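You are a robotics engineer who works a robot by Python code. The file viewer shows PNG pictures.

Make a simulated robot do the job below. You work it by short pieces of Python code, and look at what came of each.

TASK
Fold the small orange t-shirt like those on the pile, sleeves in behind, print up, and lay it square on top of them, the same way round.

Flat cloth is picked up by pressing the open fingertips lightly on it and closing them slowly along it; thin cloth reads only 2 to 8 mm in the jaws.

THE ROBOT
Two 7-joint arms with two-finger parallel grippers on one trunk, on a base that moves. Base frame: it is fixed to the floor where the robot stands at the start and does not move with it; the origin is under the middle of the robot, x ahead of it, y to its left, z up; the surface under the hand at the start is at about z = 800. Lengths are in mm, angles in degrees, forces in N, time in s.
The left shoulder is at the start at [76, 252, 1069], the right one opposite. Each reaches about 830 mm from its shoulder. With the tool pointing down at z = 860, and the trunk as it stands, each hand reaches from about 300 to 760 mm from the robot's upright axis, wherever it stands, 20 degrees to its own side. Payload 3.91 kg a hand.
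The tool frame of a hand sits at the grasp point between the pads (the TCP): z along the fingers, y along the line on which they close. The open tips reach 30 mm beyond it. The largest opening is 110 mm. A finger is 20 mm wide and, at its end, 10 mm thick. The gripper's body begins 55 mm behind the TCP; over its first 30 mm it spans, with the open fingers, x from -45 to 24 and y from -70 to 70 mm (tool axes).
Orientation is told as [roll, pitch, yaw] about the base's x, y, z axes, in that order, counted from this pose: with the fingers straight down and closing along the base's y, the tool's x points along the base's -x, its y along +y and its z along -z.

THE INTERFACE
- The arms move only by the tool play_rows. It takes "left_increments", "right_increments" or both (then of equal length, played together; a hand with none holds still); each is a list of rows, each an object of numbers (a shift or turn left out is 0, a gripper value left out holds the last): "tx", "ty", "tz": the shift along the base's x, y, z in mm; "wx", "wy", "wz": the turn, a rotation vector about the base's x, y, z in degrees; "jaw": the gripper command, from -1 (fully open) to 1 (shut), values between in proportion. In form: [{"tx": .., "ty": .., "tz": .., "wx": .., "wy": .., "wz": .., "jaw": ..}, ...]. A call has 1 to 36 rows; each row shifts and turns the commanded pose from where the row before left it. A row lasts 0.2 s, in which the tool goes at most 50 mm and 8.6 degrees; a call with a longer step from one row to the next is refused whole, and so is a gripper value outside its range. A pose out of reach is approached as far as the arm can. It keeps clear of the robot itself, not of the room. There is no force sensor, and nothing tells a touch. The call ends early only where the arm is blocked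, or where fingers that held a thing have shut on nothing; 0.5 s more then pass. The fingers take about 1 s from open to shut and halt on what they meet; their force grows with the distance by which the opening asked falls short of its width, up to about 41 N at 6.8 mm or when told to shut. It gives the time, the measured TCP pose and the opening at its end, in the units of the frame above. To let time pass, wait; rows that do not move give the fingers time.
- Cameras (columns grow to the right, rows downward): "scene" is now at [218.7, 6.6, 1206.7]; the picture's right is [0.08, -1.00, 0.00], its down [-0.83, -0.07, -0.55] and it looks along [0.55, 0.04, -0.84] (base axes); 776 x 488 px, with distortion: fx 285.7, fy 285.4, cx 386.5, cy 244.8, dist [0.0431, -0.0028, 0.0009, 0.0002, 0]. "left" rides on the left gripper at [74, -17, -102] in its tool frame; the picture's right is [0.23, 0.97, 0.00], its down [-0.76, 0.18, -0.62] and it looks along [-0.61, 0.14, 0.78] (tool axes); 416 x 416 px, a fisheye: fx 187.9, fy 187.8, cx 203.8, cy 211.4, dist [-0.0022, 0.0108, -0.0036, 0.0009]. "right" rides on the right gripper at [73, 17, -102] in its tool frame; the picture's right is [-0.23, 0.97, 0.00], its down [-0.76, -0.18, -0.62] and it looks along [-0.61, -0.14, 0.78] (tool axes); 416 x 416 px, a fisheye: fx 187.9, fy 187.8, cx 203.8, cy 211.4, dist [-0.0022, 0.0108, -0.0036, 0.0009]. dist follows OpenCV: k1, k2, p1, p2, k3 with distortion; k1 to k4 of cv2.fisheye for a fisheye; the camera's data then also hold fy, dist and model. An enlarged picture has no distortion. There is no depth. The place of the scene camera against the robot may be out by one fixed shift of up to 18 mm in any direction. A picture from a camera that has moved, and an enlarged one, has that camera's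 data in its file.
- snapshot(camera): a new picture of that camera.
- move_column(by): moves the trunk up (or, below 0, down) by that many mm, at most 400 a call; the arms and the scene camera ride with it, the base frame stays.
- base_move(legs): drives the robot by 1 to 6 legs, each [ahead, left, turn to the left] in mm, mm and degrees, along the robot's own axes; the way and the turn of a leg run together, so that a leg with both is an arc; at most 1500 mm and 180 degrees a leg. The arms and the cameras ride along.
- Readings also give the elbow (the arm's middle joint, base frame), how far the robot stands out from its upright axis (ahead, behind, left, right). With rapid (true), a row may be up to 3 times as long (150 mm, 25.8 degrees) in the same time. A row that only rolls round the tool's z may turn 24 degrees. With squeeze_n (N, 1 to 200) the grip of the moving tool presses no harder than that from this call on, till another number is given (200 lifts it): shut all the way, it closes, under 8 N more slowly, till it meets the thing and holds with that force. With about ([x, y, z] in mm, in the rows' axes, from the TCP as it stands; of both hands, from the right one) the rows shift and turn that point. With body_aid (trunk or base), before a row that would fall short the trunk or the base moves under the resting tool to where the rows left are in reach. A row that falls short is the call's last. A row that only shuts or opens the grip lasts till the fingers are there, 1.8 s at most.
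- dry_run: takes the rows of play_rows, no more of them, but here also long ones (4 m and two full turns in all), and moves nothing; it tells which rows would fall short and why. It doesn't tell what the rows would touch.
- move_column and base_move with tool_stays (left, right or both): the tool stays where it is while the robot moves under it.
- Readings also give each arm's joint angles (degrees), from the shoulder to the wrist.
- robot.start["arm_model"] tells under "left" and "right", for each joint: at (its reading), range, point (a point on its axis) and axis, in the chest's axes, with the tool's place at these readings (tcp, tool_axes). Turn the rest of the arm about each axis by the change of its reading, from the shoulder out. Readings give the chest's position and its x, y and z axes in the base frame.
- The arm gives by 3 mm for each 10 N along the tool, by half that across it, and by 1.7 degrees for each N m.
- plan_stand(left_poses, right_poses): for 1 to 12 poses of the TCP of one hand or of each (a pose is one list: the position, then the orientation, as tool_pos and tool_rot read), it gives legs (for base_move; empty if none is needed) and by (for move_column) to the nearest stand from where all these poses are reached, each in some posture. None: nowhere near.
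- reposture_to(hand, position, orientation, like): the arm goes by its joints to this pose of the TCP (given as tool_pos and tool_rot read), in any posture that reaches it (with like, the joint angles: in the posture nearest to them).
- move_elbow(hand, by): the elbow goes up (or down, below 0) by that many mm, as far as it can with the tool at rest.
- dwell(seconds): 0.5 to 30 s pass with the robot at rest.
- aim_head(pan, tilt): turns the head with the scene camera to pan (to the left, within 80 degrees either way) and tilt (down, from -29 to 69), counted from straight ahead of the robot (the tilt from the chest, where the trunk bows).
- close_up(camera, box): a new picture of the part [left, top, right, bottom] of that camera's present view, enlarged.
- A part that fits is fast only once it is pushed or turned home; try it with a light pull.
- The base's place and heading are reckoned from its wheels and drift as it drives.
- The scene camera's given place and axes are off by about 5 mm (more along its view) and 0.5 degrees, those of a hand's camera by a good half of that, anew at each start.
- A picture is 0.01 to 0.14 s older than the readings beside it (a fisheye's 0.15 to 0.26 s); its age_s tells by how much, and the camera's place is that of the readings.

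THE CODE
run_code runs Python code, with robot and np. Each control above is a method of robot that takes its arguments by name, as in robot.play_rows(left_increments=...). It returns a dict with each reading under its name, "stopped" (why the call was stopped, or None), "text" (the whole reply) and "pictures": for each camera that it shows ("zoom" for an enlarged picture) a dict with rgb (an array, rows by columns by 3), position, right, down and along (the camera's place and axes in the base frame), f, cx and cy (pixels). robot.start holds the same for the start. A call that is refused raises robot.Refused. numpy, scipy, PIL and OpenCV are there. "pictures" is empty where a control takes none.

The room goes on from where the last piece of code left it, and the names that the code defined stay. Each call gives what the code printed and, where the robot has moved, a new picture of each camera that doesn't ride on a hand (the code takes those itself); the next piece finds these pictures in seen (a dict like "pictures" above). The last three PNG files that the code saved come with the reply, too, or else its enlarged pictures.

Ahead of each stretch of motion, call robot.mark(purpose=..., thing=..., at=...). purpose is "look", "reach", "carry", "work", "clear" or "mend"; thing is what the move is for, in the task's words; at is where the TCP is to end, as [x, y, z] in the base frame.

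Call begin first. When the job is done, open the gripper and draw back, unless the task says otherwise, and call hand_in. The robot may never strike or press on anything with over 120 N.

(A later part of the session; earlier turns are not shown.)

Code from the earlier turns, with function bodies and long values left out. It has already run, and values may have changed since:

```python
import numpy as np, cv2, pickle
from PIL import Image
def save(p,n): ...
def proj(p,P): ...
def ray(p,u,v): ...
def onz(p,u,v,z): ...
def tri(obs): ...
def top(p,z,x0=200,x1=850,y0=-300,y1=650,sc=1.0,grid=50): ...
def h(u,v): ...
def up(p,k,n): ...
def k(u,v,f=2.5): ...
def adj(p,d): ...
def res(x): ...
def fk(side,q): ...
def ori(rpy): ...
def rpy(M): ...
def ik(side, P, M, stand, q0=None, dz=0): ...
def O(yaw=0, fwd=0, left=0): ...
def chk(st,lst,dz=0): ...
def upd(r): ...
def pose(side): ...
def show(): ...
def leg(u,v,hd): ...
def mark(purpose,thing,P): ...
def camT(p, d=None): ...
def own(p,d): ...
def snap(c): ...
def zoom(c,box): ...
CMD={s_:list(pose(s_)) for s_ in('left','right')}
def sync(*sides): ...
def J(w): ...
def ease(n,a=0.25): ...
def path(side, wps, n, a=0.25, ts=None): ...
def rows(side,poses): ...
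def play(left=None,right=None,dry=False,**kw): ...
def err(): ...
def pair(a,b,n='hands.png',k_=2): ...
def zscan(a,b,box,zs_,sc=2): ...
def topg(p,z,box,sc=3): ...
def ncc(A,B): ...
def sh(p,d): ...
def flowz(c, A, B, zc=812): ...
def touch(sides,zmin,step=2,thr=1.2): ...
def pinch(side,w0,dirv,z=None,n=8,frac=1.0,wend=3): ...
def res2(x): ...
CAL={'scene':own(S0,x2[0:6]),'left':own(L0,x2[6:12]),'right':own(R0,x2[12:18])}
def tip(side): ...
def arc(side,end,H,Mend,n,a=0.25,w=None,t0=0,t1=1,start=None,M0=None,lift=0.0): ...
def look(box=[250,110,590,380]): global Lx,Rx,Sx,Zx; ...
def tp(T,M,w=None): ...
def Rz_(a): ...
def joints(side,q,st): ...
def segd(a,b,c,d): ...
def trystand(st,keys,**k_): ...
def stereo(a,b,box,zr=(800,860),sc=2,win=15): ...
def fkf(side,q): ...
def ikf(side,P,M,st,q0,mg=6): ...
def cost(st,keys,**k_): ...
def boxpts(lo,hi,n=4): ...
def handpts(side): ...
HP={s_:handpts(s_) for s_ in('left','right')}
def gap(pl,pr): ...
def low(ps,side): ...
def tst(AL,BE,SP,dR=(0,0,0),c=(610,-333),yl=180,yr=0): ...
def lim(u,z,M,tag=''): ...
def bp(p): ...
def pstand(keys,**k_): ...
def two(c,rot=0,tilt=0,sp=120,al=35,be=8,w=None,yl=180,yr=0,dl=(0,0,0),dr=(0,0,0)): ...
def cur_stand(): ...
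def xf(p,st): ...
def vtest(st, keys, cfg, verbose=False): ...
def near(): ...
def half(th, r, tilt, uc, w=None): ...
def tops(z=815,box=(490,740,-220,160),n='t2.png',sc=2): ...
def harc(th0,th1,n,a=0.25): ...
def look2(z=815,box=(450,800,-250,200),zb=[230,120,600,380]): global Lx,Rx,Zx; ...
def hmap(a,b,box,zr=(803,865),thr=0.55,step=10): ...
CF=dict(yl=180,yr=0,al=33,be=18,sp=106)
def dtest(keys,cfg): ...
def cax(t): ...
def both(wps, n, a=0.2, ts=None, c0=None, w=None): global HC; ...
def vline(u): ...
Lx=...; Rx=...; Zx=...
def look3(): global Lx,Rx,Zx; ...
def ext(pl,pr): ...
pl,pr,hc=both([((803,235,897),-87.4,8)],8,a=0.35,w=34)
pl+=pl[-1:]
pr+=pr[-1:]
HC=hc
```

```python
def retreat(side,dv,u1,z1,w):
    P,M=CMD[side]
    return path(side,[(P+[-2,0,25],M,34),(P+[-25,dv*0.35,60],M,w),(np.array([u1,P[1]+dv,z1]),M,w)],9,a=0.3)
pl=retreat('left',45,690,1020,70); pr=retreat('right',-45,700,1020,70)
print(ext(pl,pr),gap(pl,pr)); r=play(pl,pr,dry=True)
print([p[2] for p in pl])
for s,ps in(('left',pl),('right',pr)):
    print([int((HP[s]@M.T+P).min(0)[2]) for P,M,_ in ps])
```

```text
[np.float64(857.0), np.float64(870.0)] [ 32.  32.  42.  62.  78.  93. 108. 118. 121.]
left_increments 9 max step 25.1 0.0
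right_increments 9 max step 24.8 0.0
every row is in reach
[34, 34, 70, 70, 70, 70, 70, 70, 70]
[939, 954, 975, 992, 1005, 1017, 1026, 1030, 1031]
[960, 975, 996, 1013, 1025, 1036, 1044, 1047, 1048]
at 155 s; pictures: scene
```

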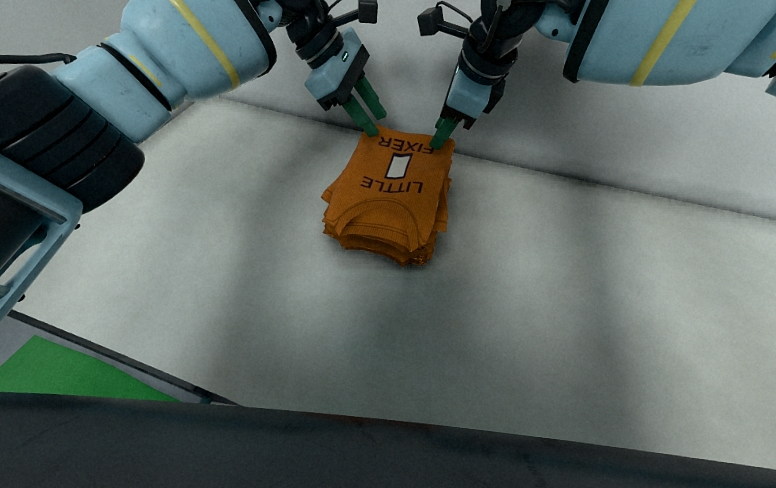

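```python
pl+=pl[-1:];pr+=pr[-1:]
mark('clear','small orange t-shirt',pr[-1][0])
r=play(pl,pr); show(); look3()
```

```text
left [ 689.7  349.7 1019.9] z [0.14, -0.54, -0.83] rpyT [-9.6 32.4 87.2] w 70.1 [118.5, 37.4, -65.3, 82.6, -71.8, 88.0, -57.7]
right [ 700.7  130.1 1019.9] z [0.11, 0.32, -0.94] rpyT [  8.2  17.9 -84.8] w 70.1 [145.2, 29.2, -98.2, 98.6, -74.2, 71.4, -9.7]
base T [167.9  43.2] 15.8 t 157.5 stopped None chest [183.1, 144.3, 1079.6]
at 158 s; pictures: scene, hands.png, a.png, t2.png
```

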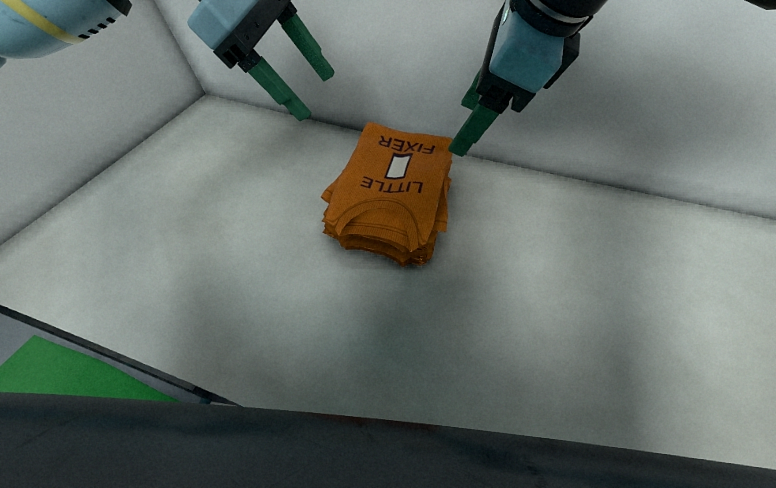

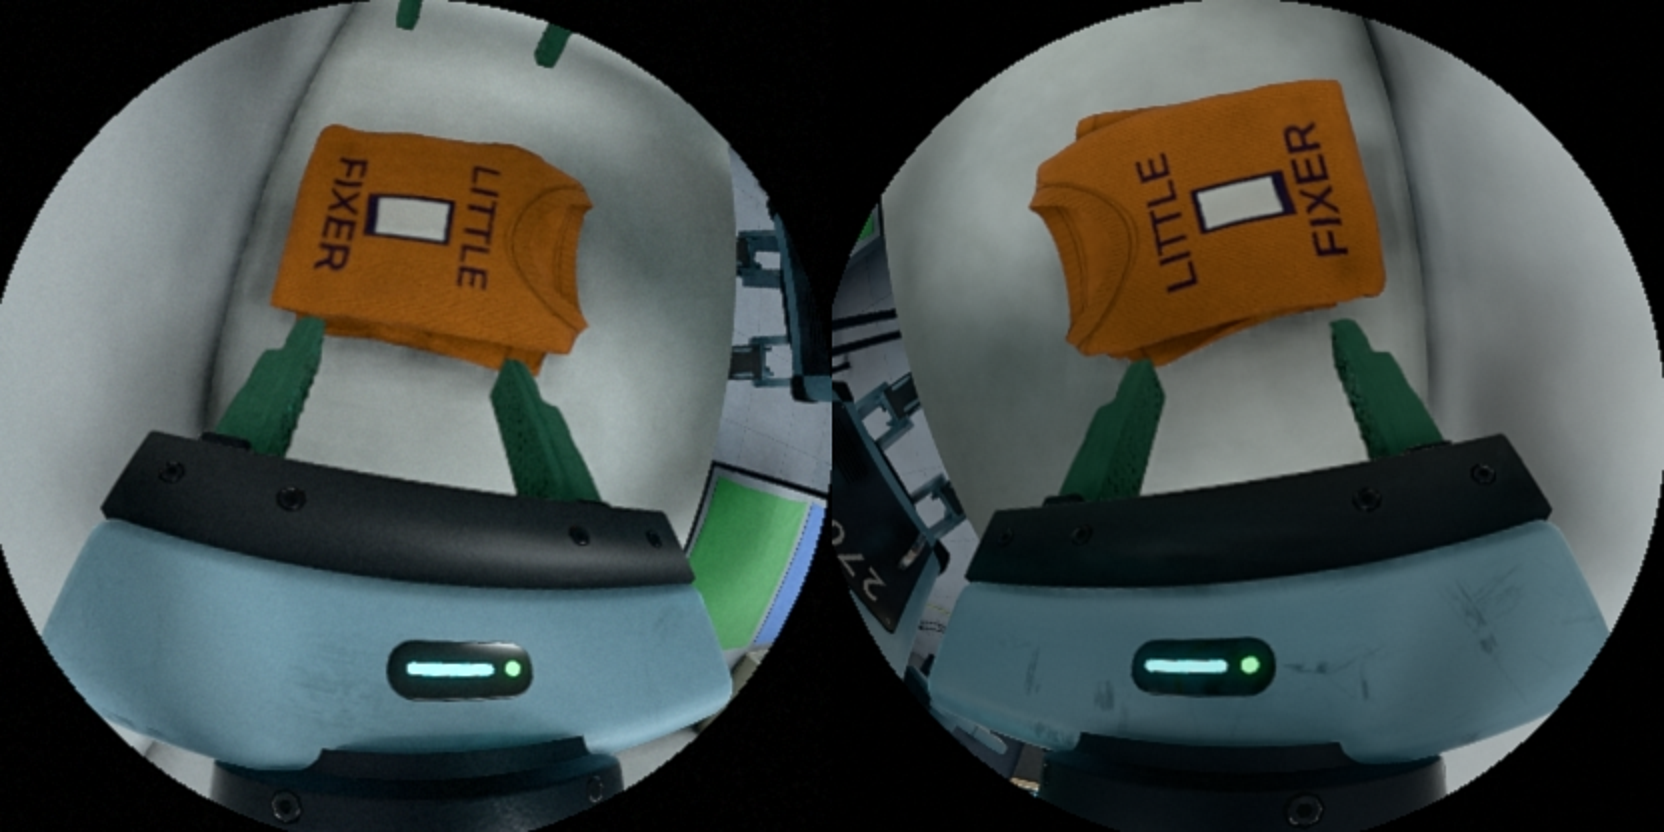

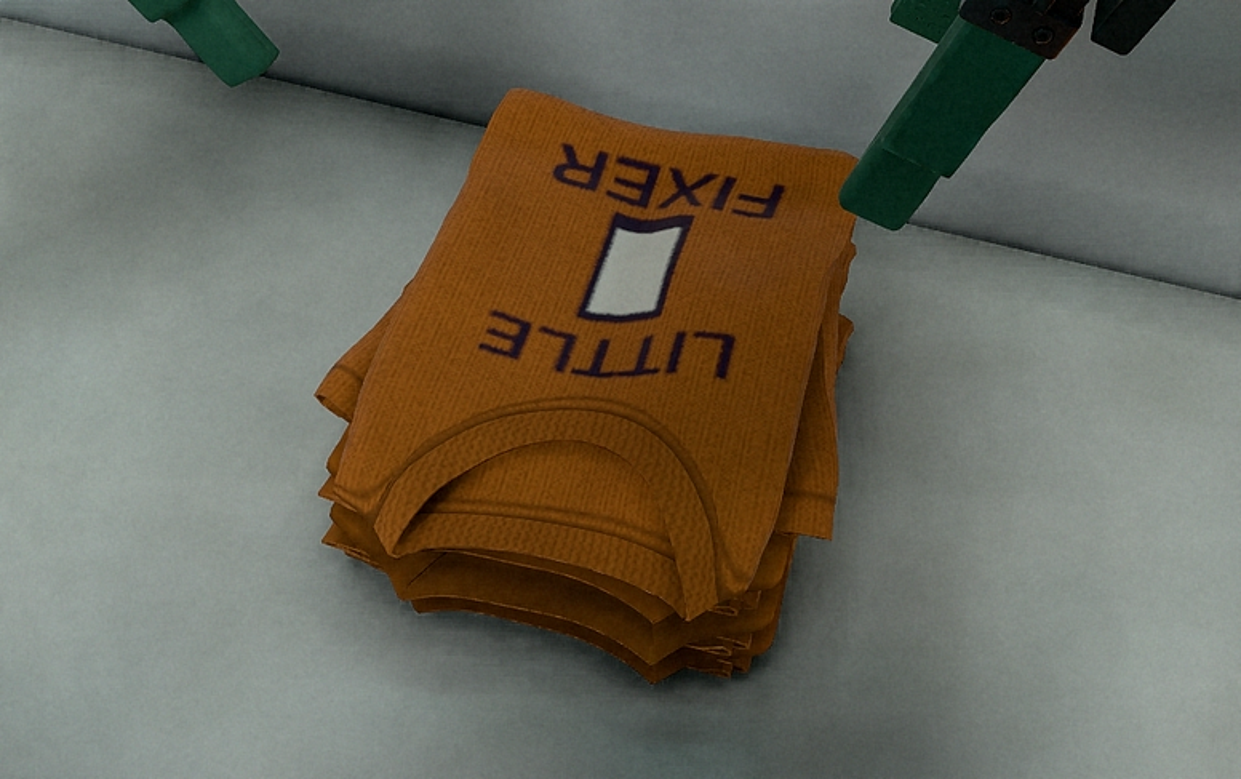

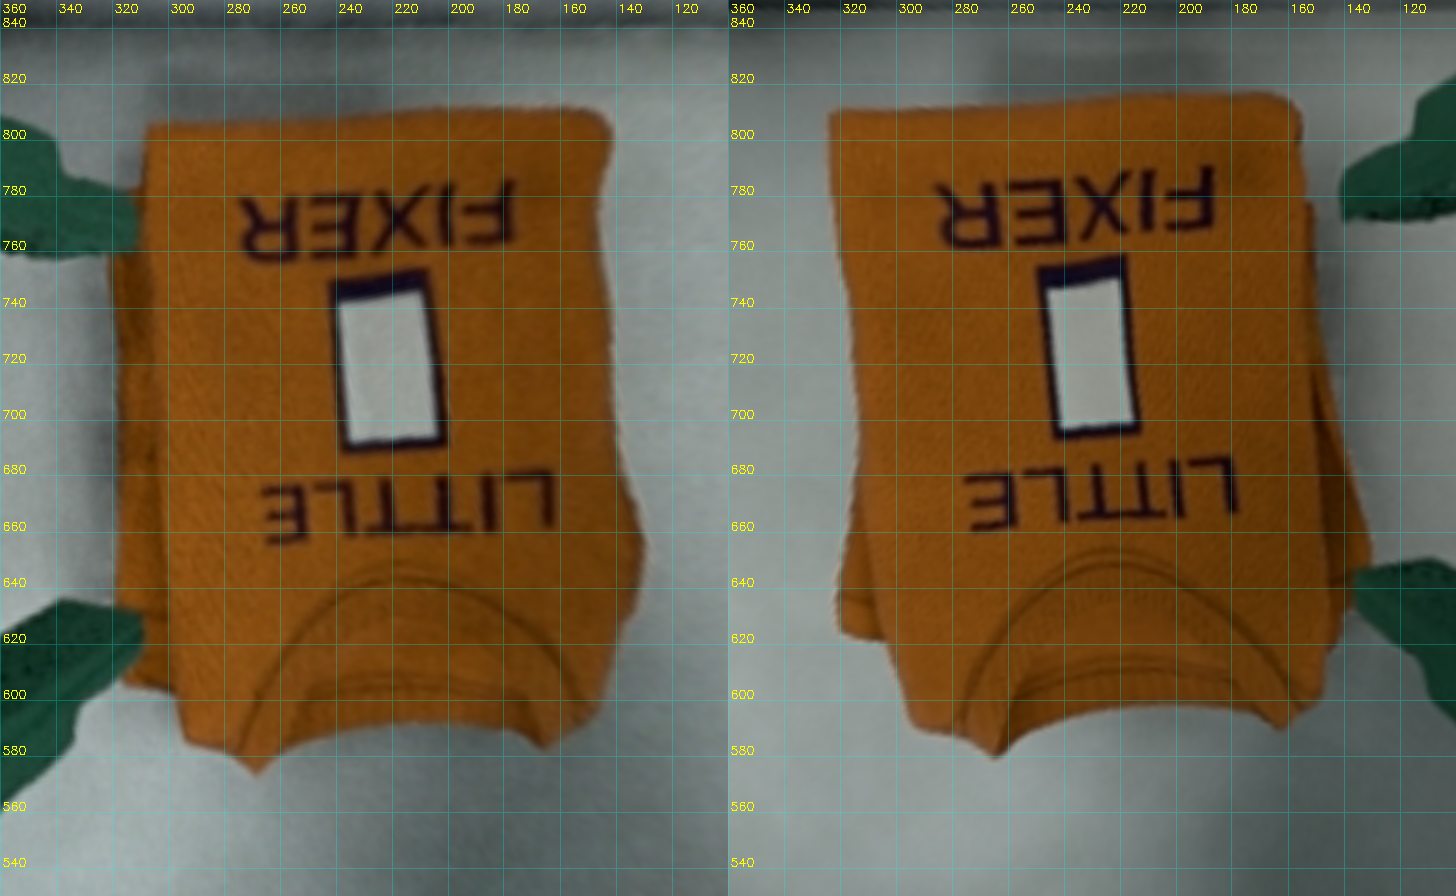

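```python
ZL=zoom('left',[120,40,320,210]); ZR=zoom('right',[85,25,295,200]); ZS=zoom('scene',[310,165,470,280])
up(ZL,1.4,'zl.png'); up(ZR,1.4,'zr.png'); up(ZS,1.6,'zs.png')
import os; print(sorted(os.listdir('.')))
```

```text
['.link', '.mark', '.new', '.shown', 'a.png', 'b.png', 'c.png', 'hands.png', 'now.json', 'pics', 'pile.png', 'printed.txt', 'shirt.png', 't1.png', 't2.png', 't3.png', 'z.png', 'zl.png', 'zr.png', 'zs.png']
at 158 s; pictures: zl.png, zr.png, zs.png
```

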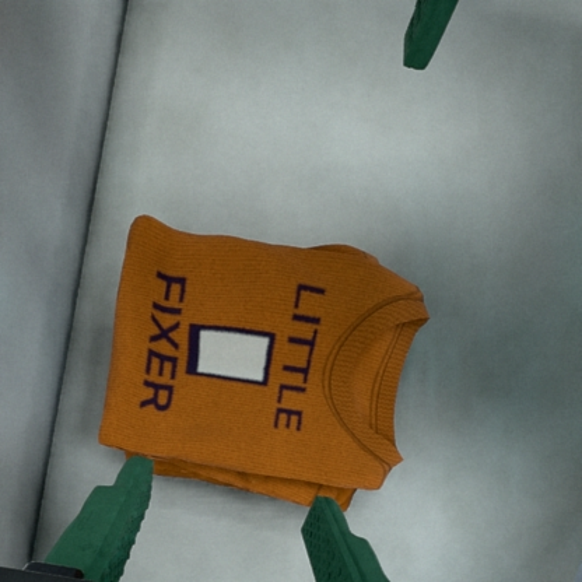

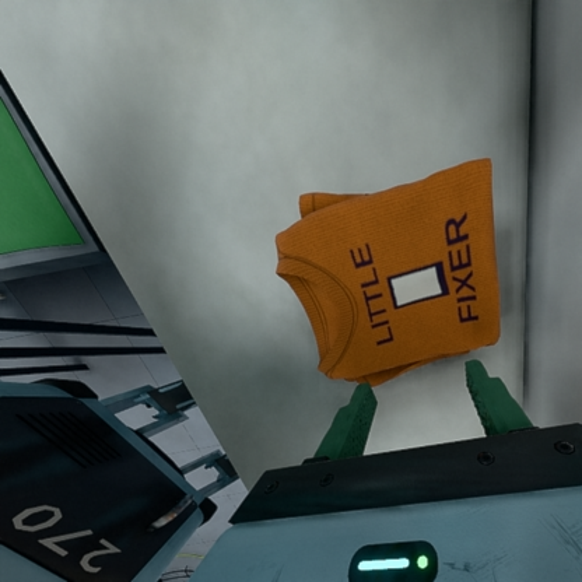

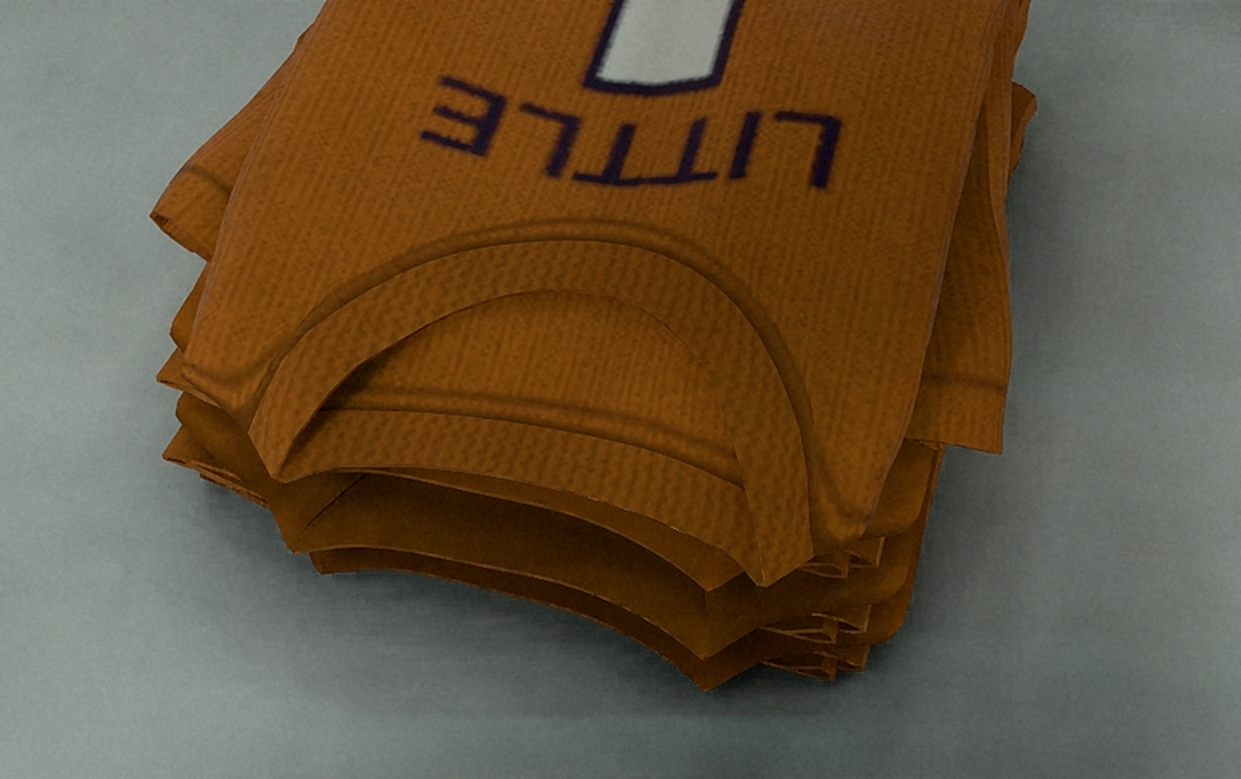

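```python
a=camT(Lx,CAL['left']); b=camT(Rx,CAL['right'])
hmap(a,b,(580,820,140,320),zr=(860,925),thr=0.5,step=15)
zl=camT(ZL,CAL['left']); zr_=camT(ZR,CAL['right']); zs=camT(Zx,CAL['scene']) if 'scene' in CAL else None
k=1.4
for name,pL,pR,pS in [('far left',(99,444),(491,158),(512,89)),('far right',(140,215),(499,342),(858,160)),('collar L',(403,462),(277,273),(392,555)),('collar R',(429,319),(328,378),(688,618)),('print NL',(267,386),(387,278),(578,318)),('print NR',(275,333),(395,310),(667,318)),('print FL',(187,373),(442,261),(612,214)),('print FR',(190,324),(449,295),(694,217)),('hem L',None,(300,195),(316,396)),('hem R',None,(371,387),(832,540))]:
    obs=[]
    if pL: obs.append((zl,pL[0]/k,pL[1]/k))
    obs.append((zr_,pR[0]/k,pR[1]/k))
    if zs is not None: obs.append((zs,pS[0]/1.6,pS[1]/1.6))
    print(name,*tri(obs))
```

```text
v   [320 305 290 275 260 245 230 215 200 185 170 155]
820 [124 124 124 123  65  69 124 124 124  96 124 108]
805 [ -1  -1  -1  -1  -1  -1  -1  -1 116  -1  -1  -1]
790 [ -1 107  -1 111 124  -1  -1  68  -1  71  -1 106]
775 [ -1  -1  -1  98 102  64  -1  74  -1 101  -1  92]
760 [-1 -1 -1 -1 -1 -1 -1 -1 -1 -1 -1 93]
745 [ 92  -1  -1  -1  -1  -1  -1  -1 102  -1  -1  -1]
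730 [ 83  -1  -1  -1  -1  96  -1 104 104  -1  -1  -1]
715 [ 82  97  -1  -1  -1  96  96 104 105  -1  -1  98]
700 [ 81  98  -1  -1  -1  95  -1  -1 104  -1  -1  97]
685 [ -1  97  -1  -1  -1  -1  -1  -1  -1  -1 110  96]
670 [ 81 100  -1  -1  -1  68  76  72  84  80 109  60]
655 [ 71  99  -1  -1  -1  -1  -1  -1  -1  -1  -1 104]
640 [117  74  -1  -1 103 105  -1  -1  82  92  -1  -1]
625 [110  81  -1  -1 101  -1  -1  -1  -1  93  96  -1]
610 [ -1  -1  -1  98 121  -1  -1  -1  -1  -1  94  93]
595 [-1 -1 -1 -1 96 -1 -1 -1 -1 -1 -1 -1]
far left [801.4 312.4 898.1] [2.9, 5.6, 3.2]
far right [802.9 155.2 900.4] [4.5, 6.9, 3.7]
collar L [567.7 267.3 869.8] [4.1, 5.5, 2.6]
collar R [580.4 153.  865.8] [7.7, 10.2, 5.4]
print NL [689.3 240.  884.3] [3.7, 5.5, 2.8]
print NR [692.3 205.8 892.7] [3.4, 5.7, 3.1]
print FL [750.2 245.9 887.6] [3.9, 5.8, 3.6]
print FR [754.3 212.5 891.4] [3.2, 5.1, 2.9]
hem L [622.4 325.6 874.3] [2.7, 2.7]
hem R [640.8 121.3 849.6] [2.0, 2.0]
at 158 s; pictures: none, as the robot has not moved
```

View /tmp/pile.png

```text
The path /tmp/pile.png does not exist. Please provide a valid path.
```

```python
print(os.getcwd(), sorted(os.listdir('pics'))[:10], len(os.listdir('pics')))
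Image.open('pile.png').save('cmp.png')
print(CAL.keys())
```

```text
/workdir/runs/start0 ['000_left.json', '000_left.png', '000_right.json', '000_right.png', '000_scene.json', '000_scene.png', '001_scene.json', '001_scene.png', '002_zoom.json', '002_zoom.png'] 520
dict_keys(['scene', 'left', 'right'])
at 158 s; pictures: cmp.png
```

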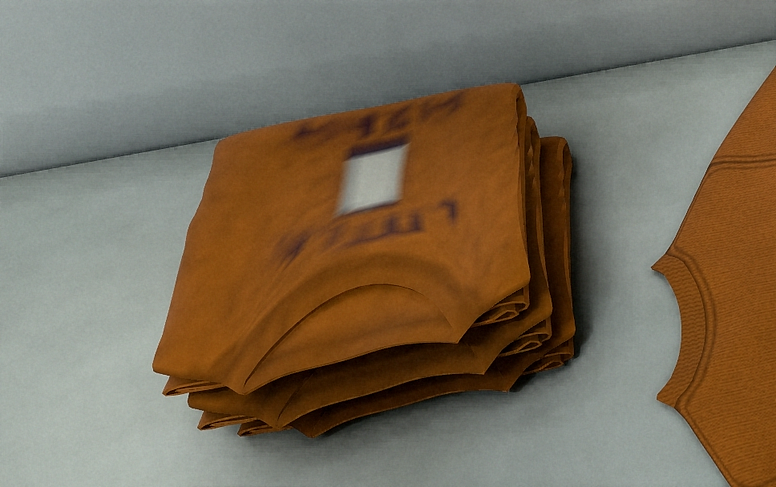

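```python
PL,ML=CMD['left']; PR,MR=CMD['right']
pl=path('left',[(PL+[-70,35,25],ML,110)],6,a=0.35); pr=path('right',[(PR+[-70,-45,25],MR,110)],6,a=0.35)
print(ext(pl,pr),gap(pl,pr),J(110)); r=play(pl,pr,dry=True)
if 'every row is in reach' in r['text']:
    mark('clear','small orange t-shirt',pr[-1][0]); r=play(pl,pr); show(); look3()
```

```text
[np.float64(748.0), np.float64(761.0)] [127. 142. 161. 180. 195. 201.] -1.0
left_increments 6 max step 19.4 0.0
right_increments 6 max step 20.6 0.0
every row is in reach
left [ 619.4  384.8 1044.9] z [0.14, -0.54, -0.83] rpyT [-9.6 32.4 87.1] w 110.1 [119.0, 49.8, -62.8, 95.9, -66.2, 89.9, -54.5]
right [ 630.8   84.5 1045. ] z [0.12, 0.32, -0.94] rpyT [  8.3  17.9 -84.8] w 110.1 [150.4, 37.8, -95.3, 115.5, -72.1, 73.5, -0.4]
base T [167.9  43.2] 15.8 t 159.2 stopped None chest [182.9, 144.5, 1080.5]
at 159 s; pictures: scene, hands.png, a.png, t2.png
```

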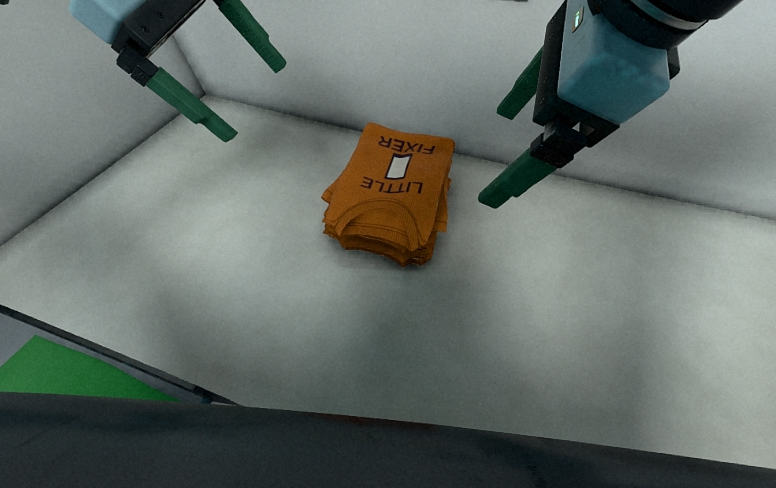

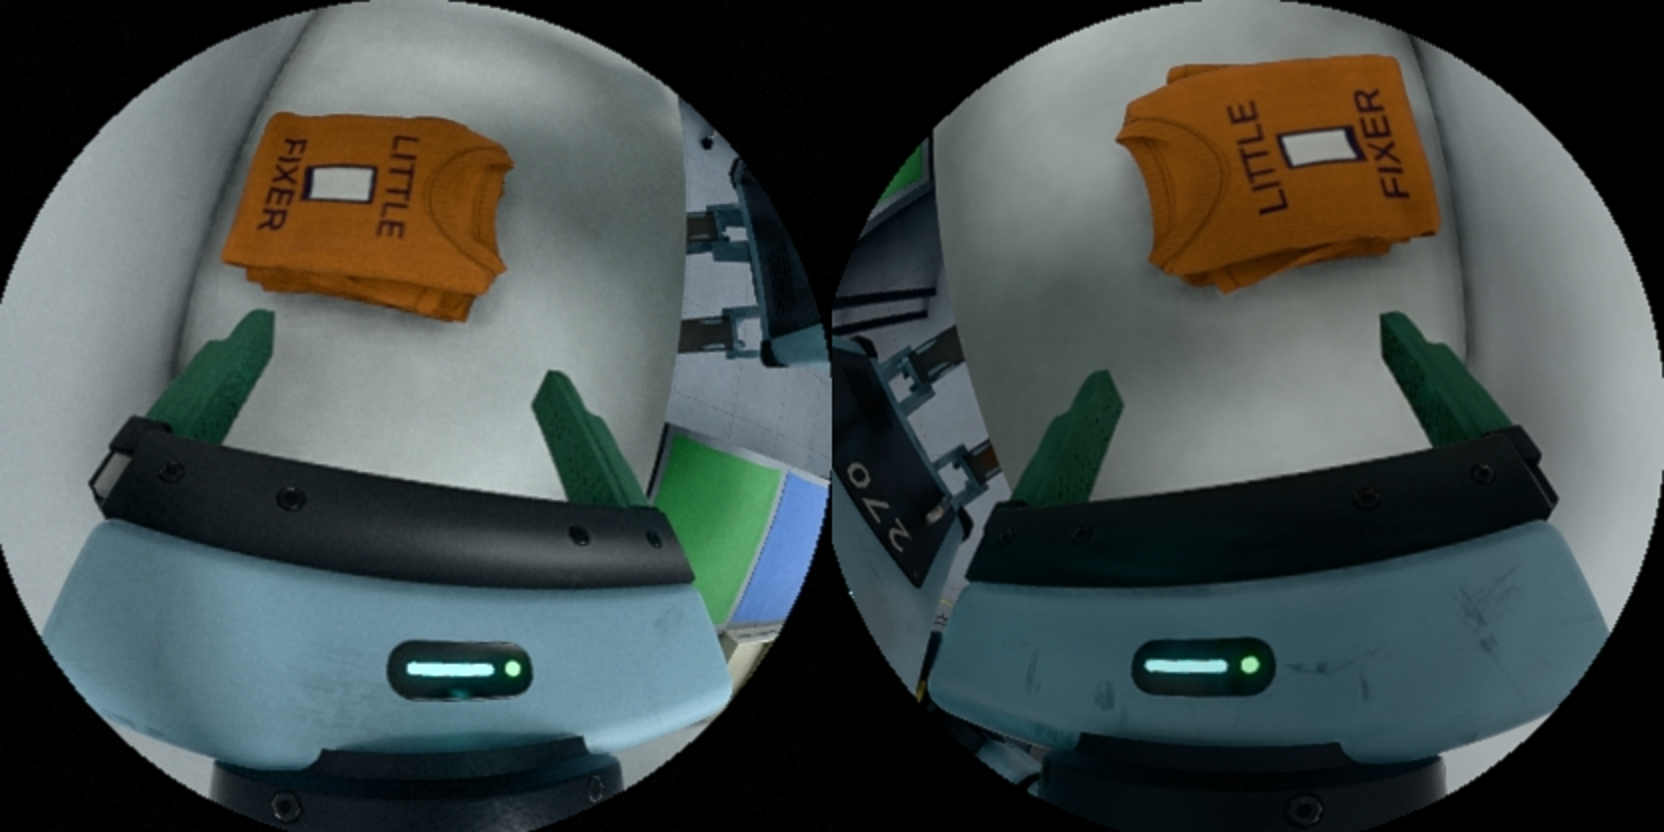

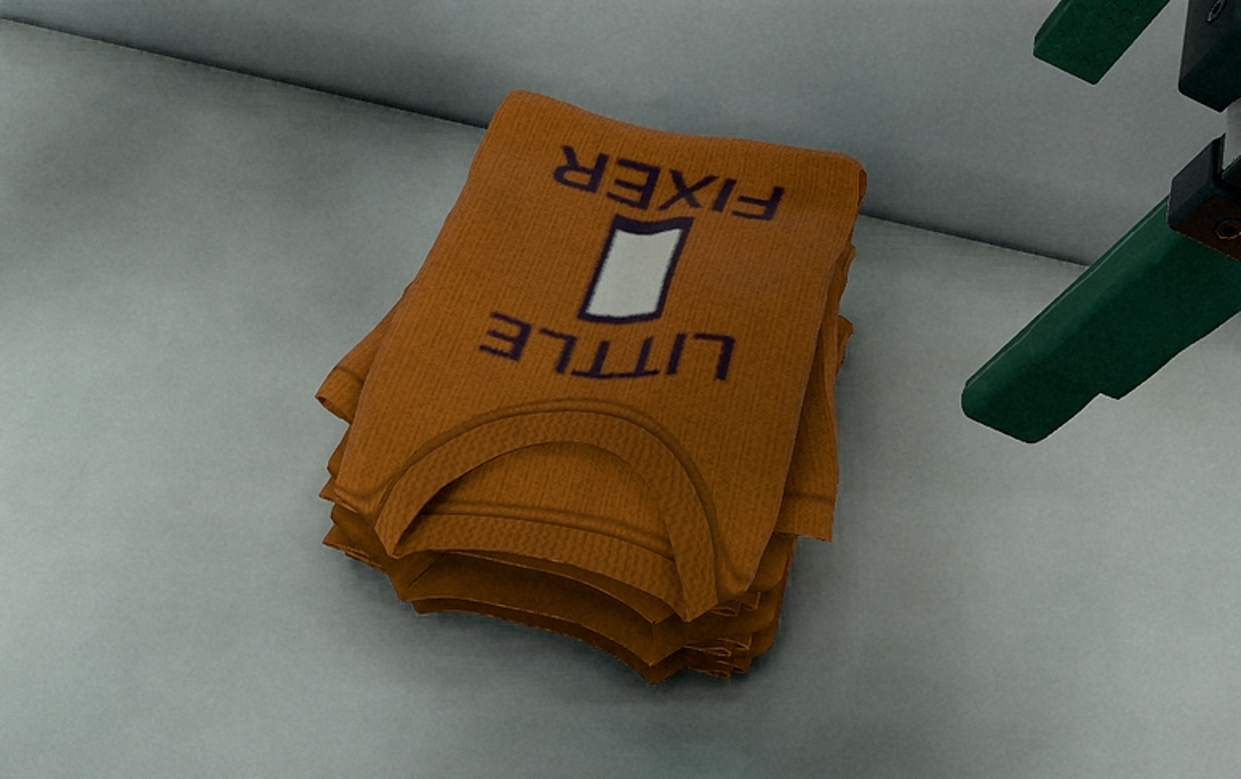

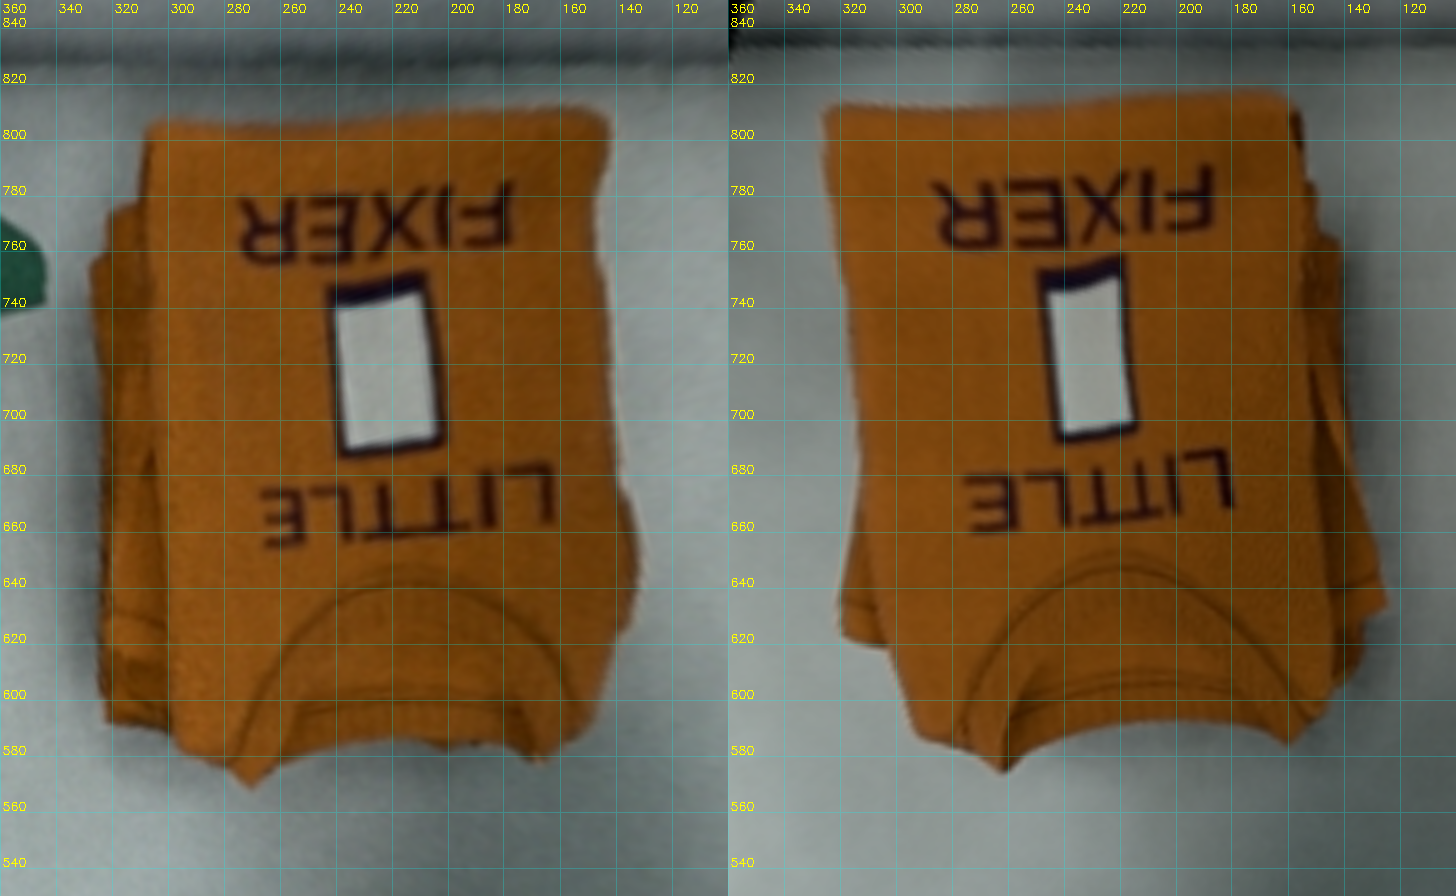

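Request:
hand_in()

```text
Handed in.
```

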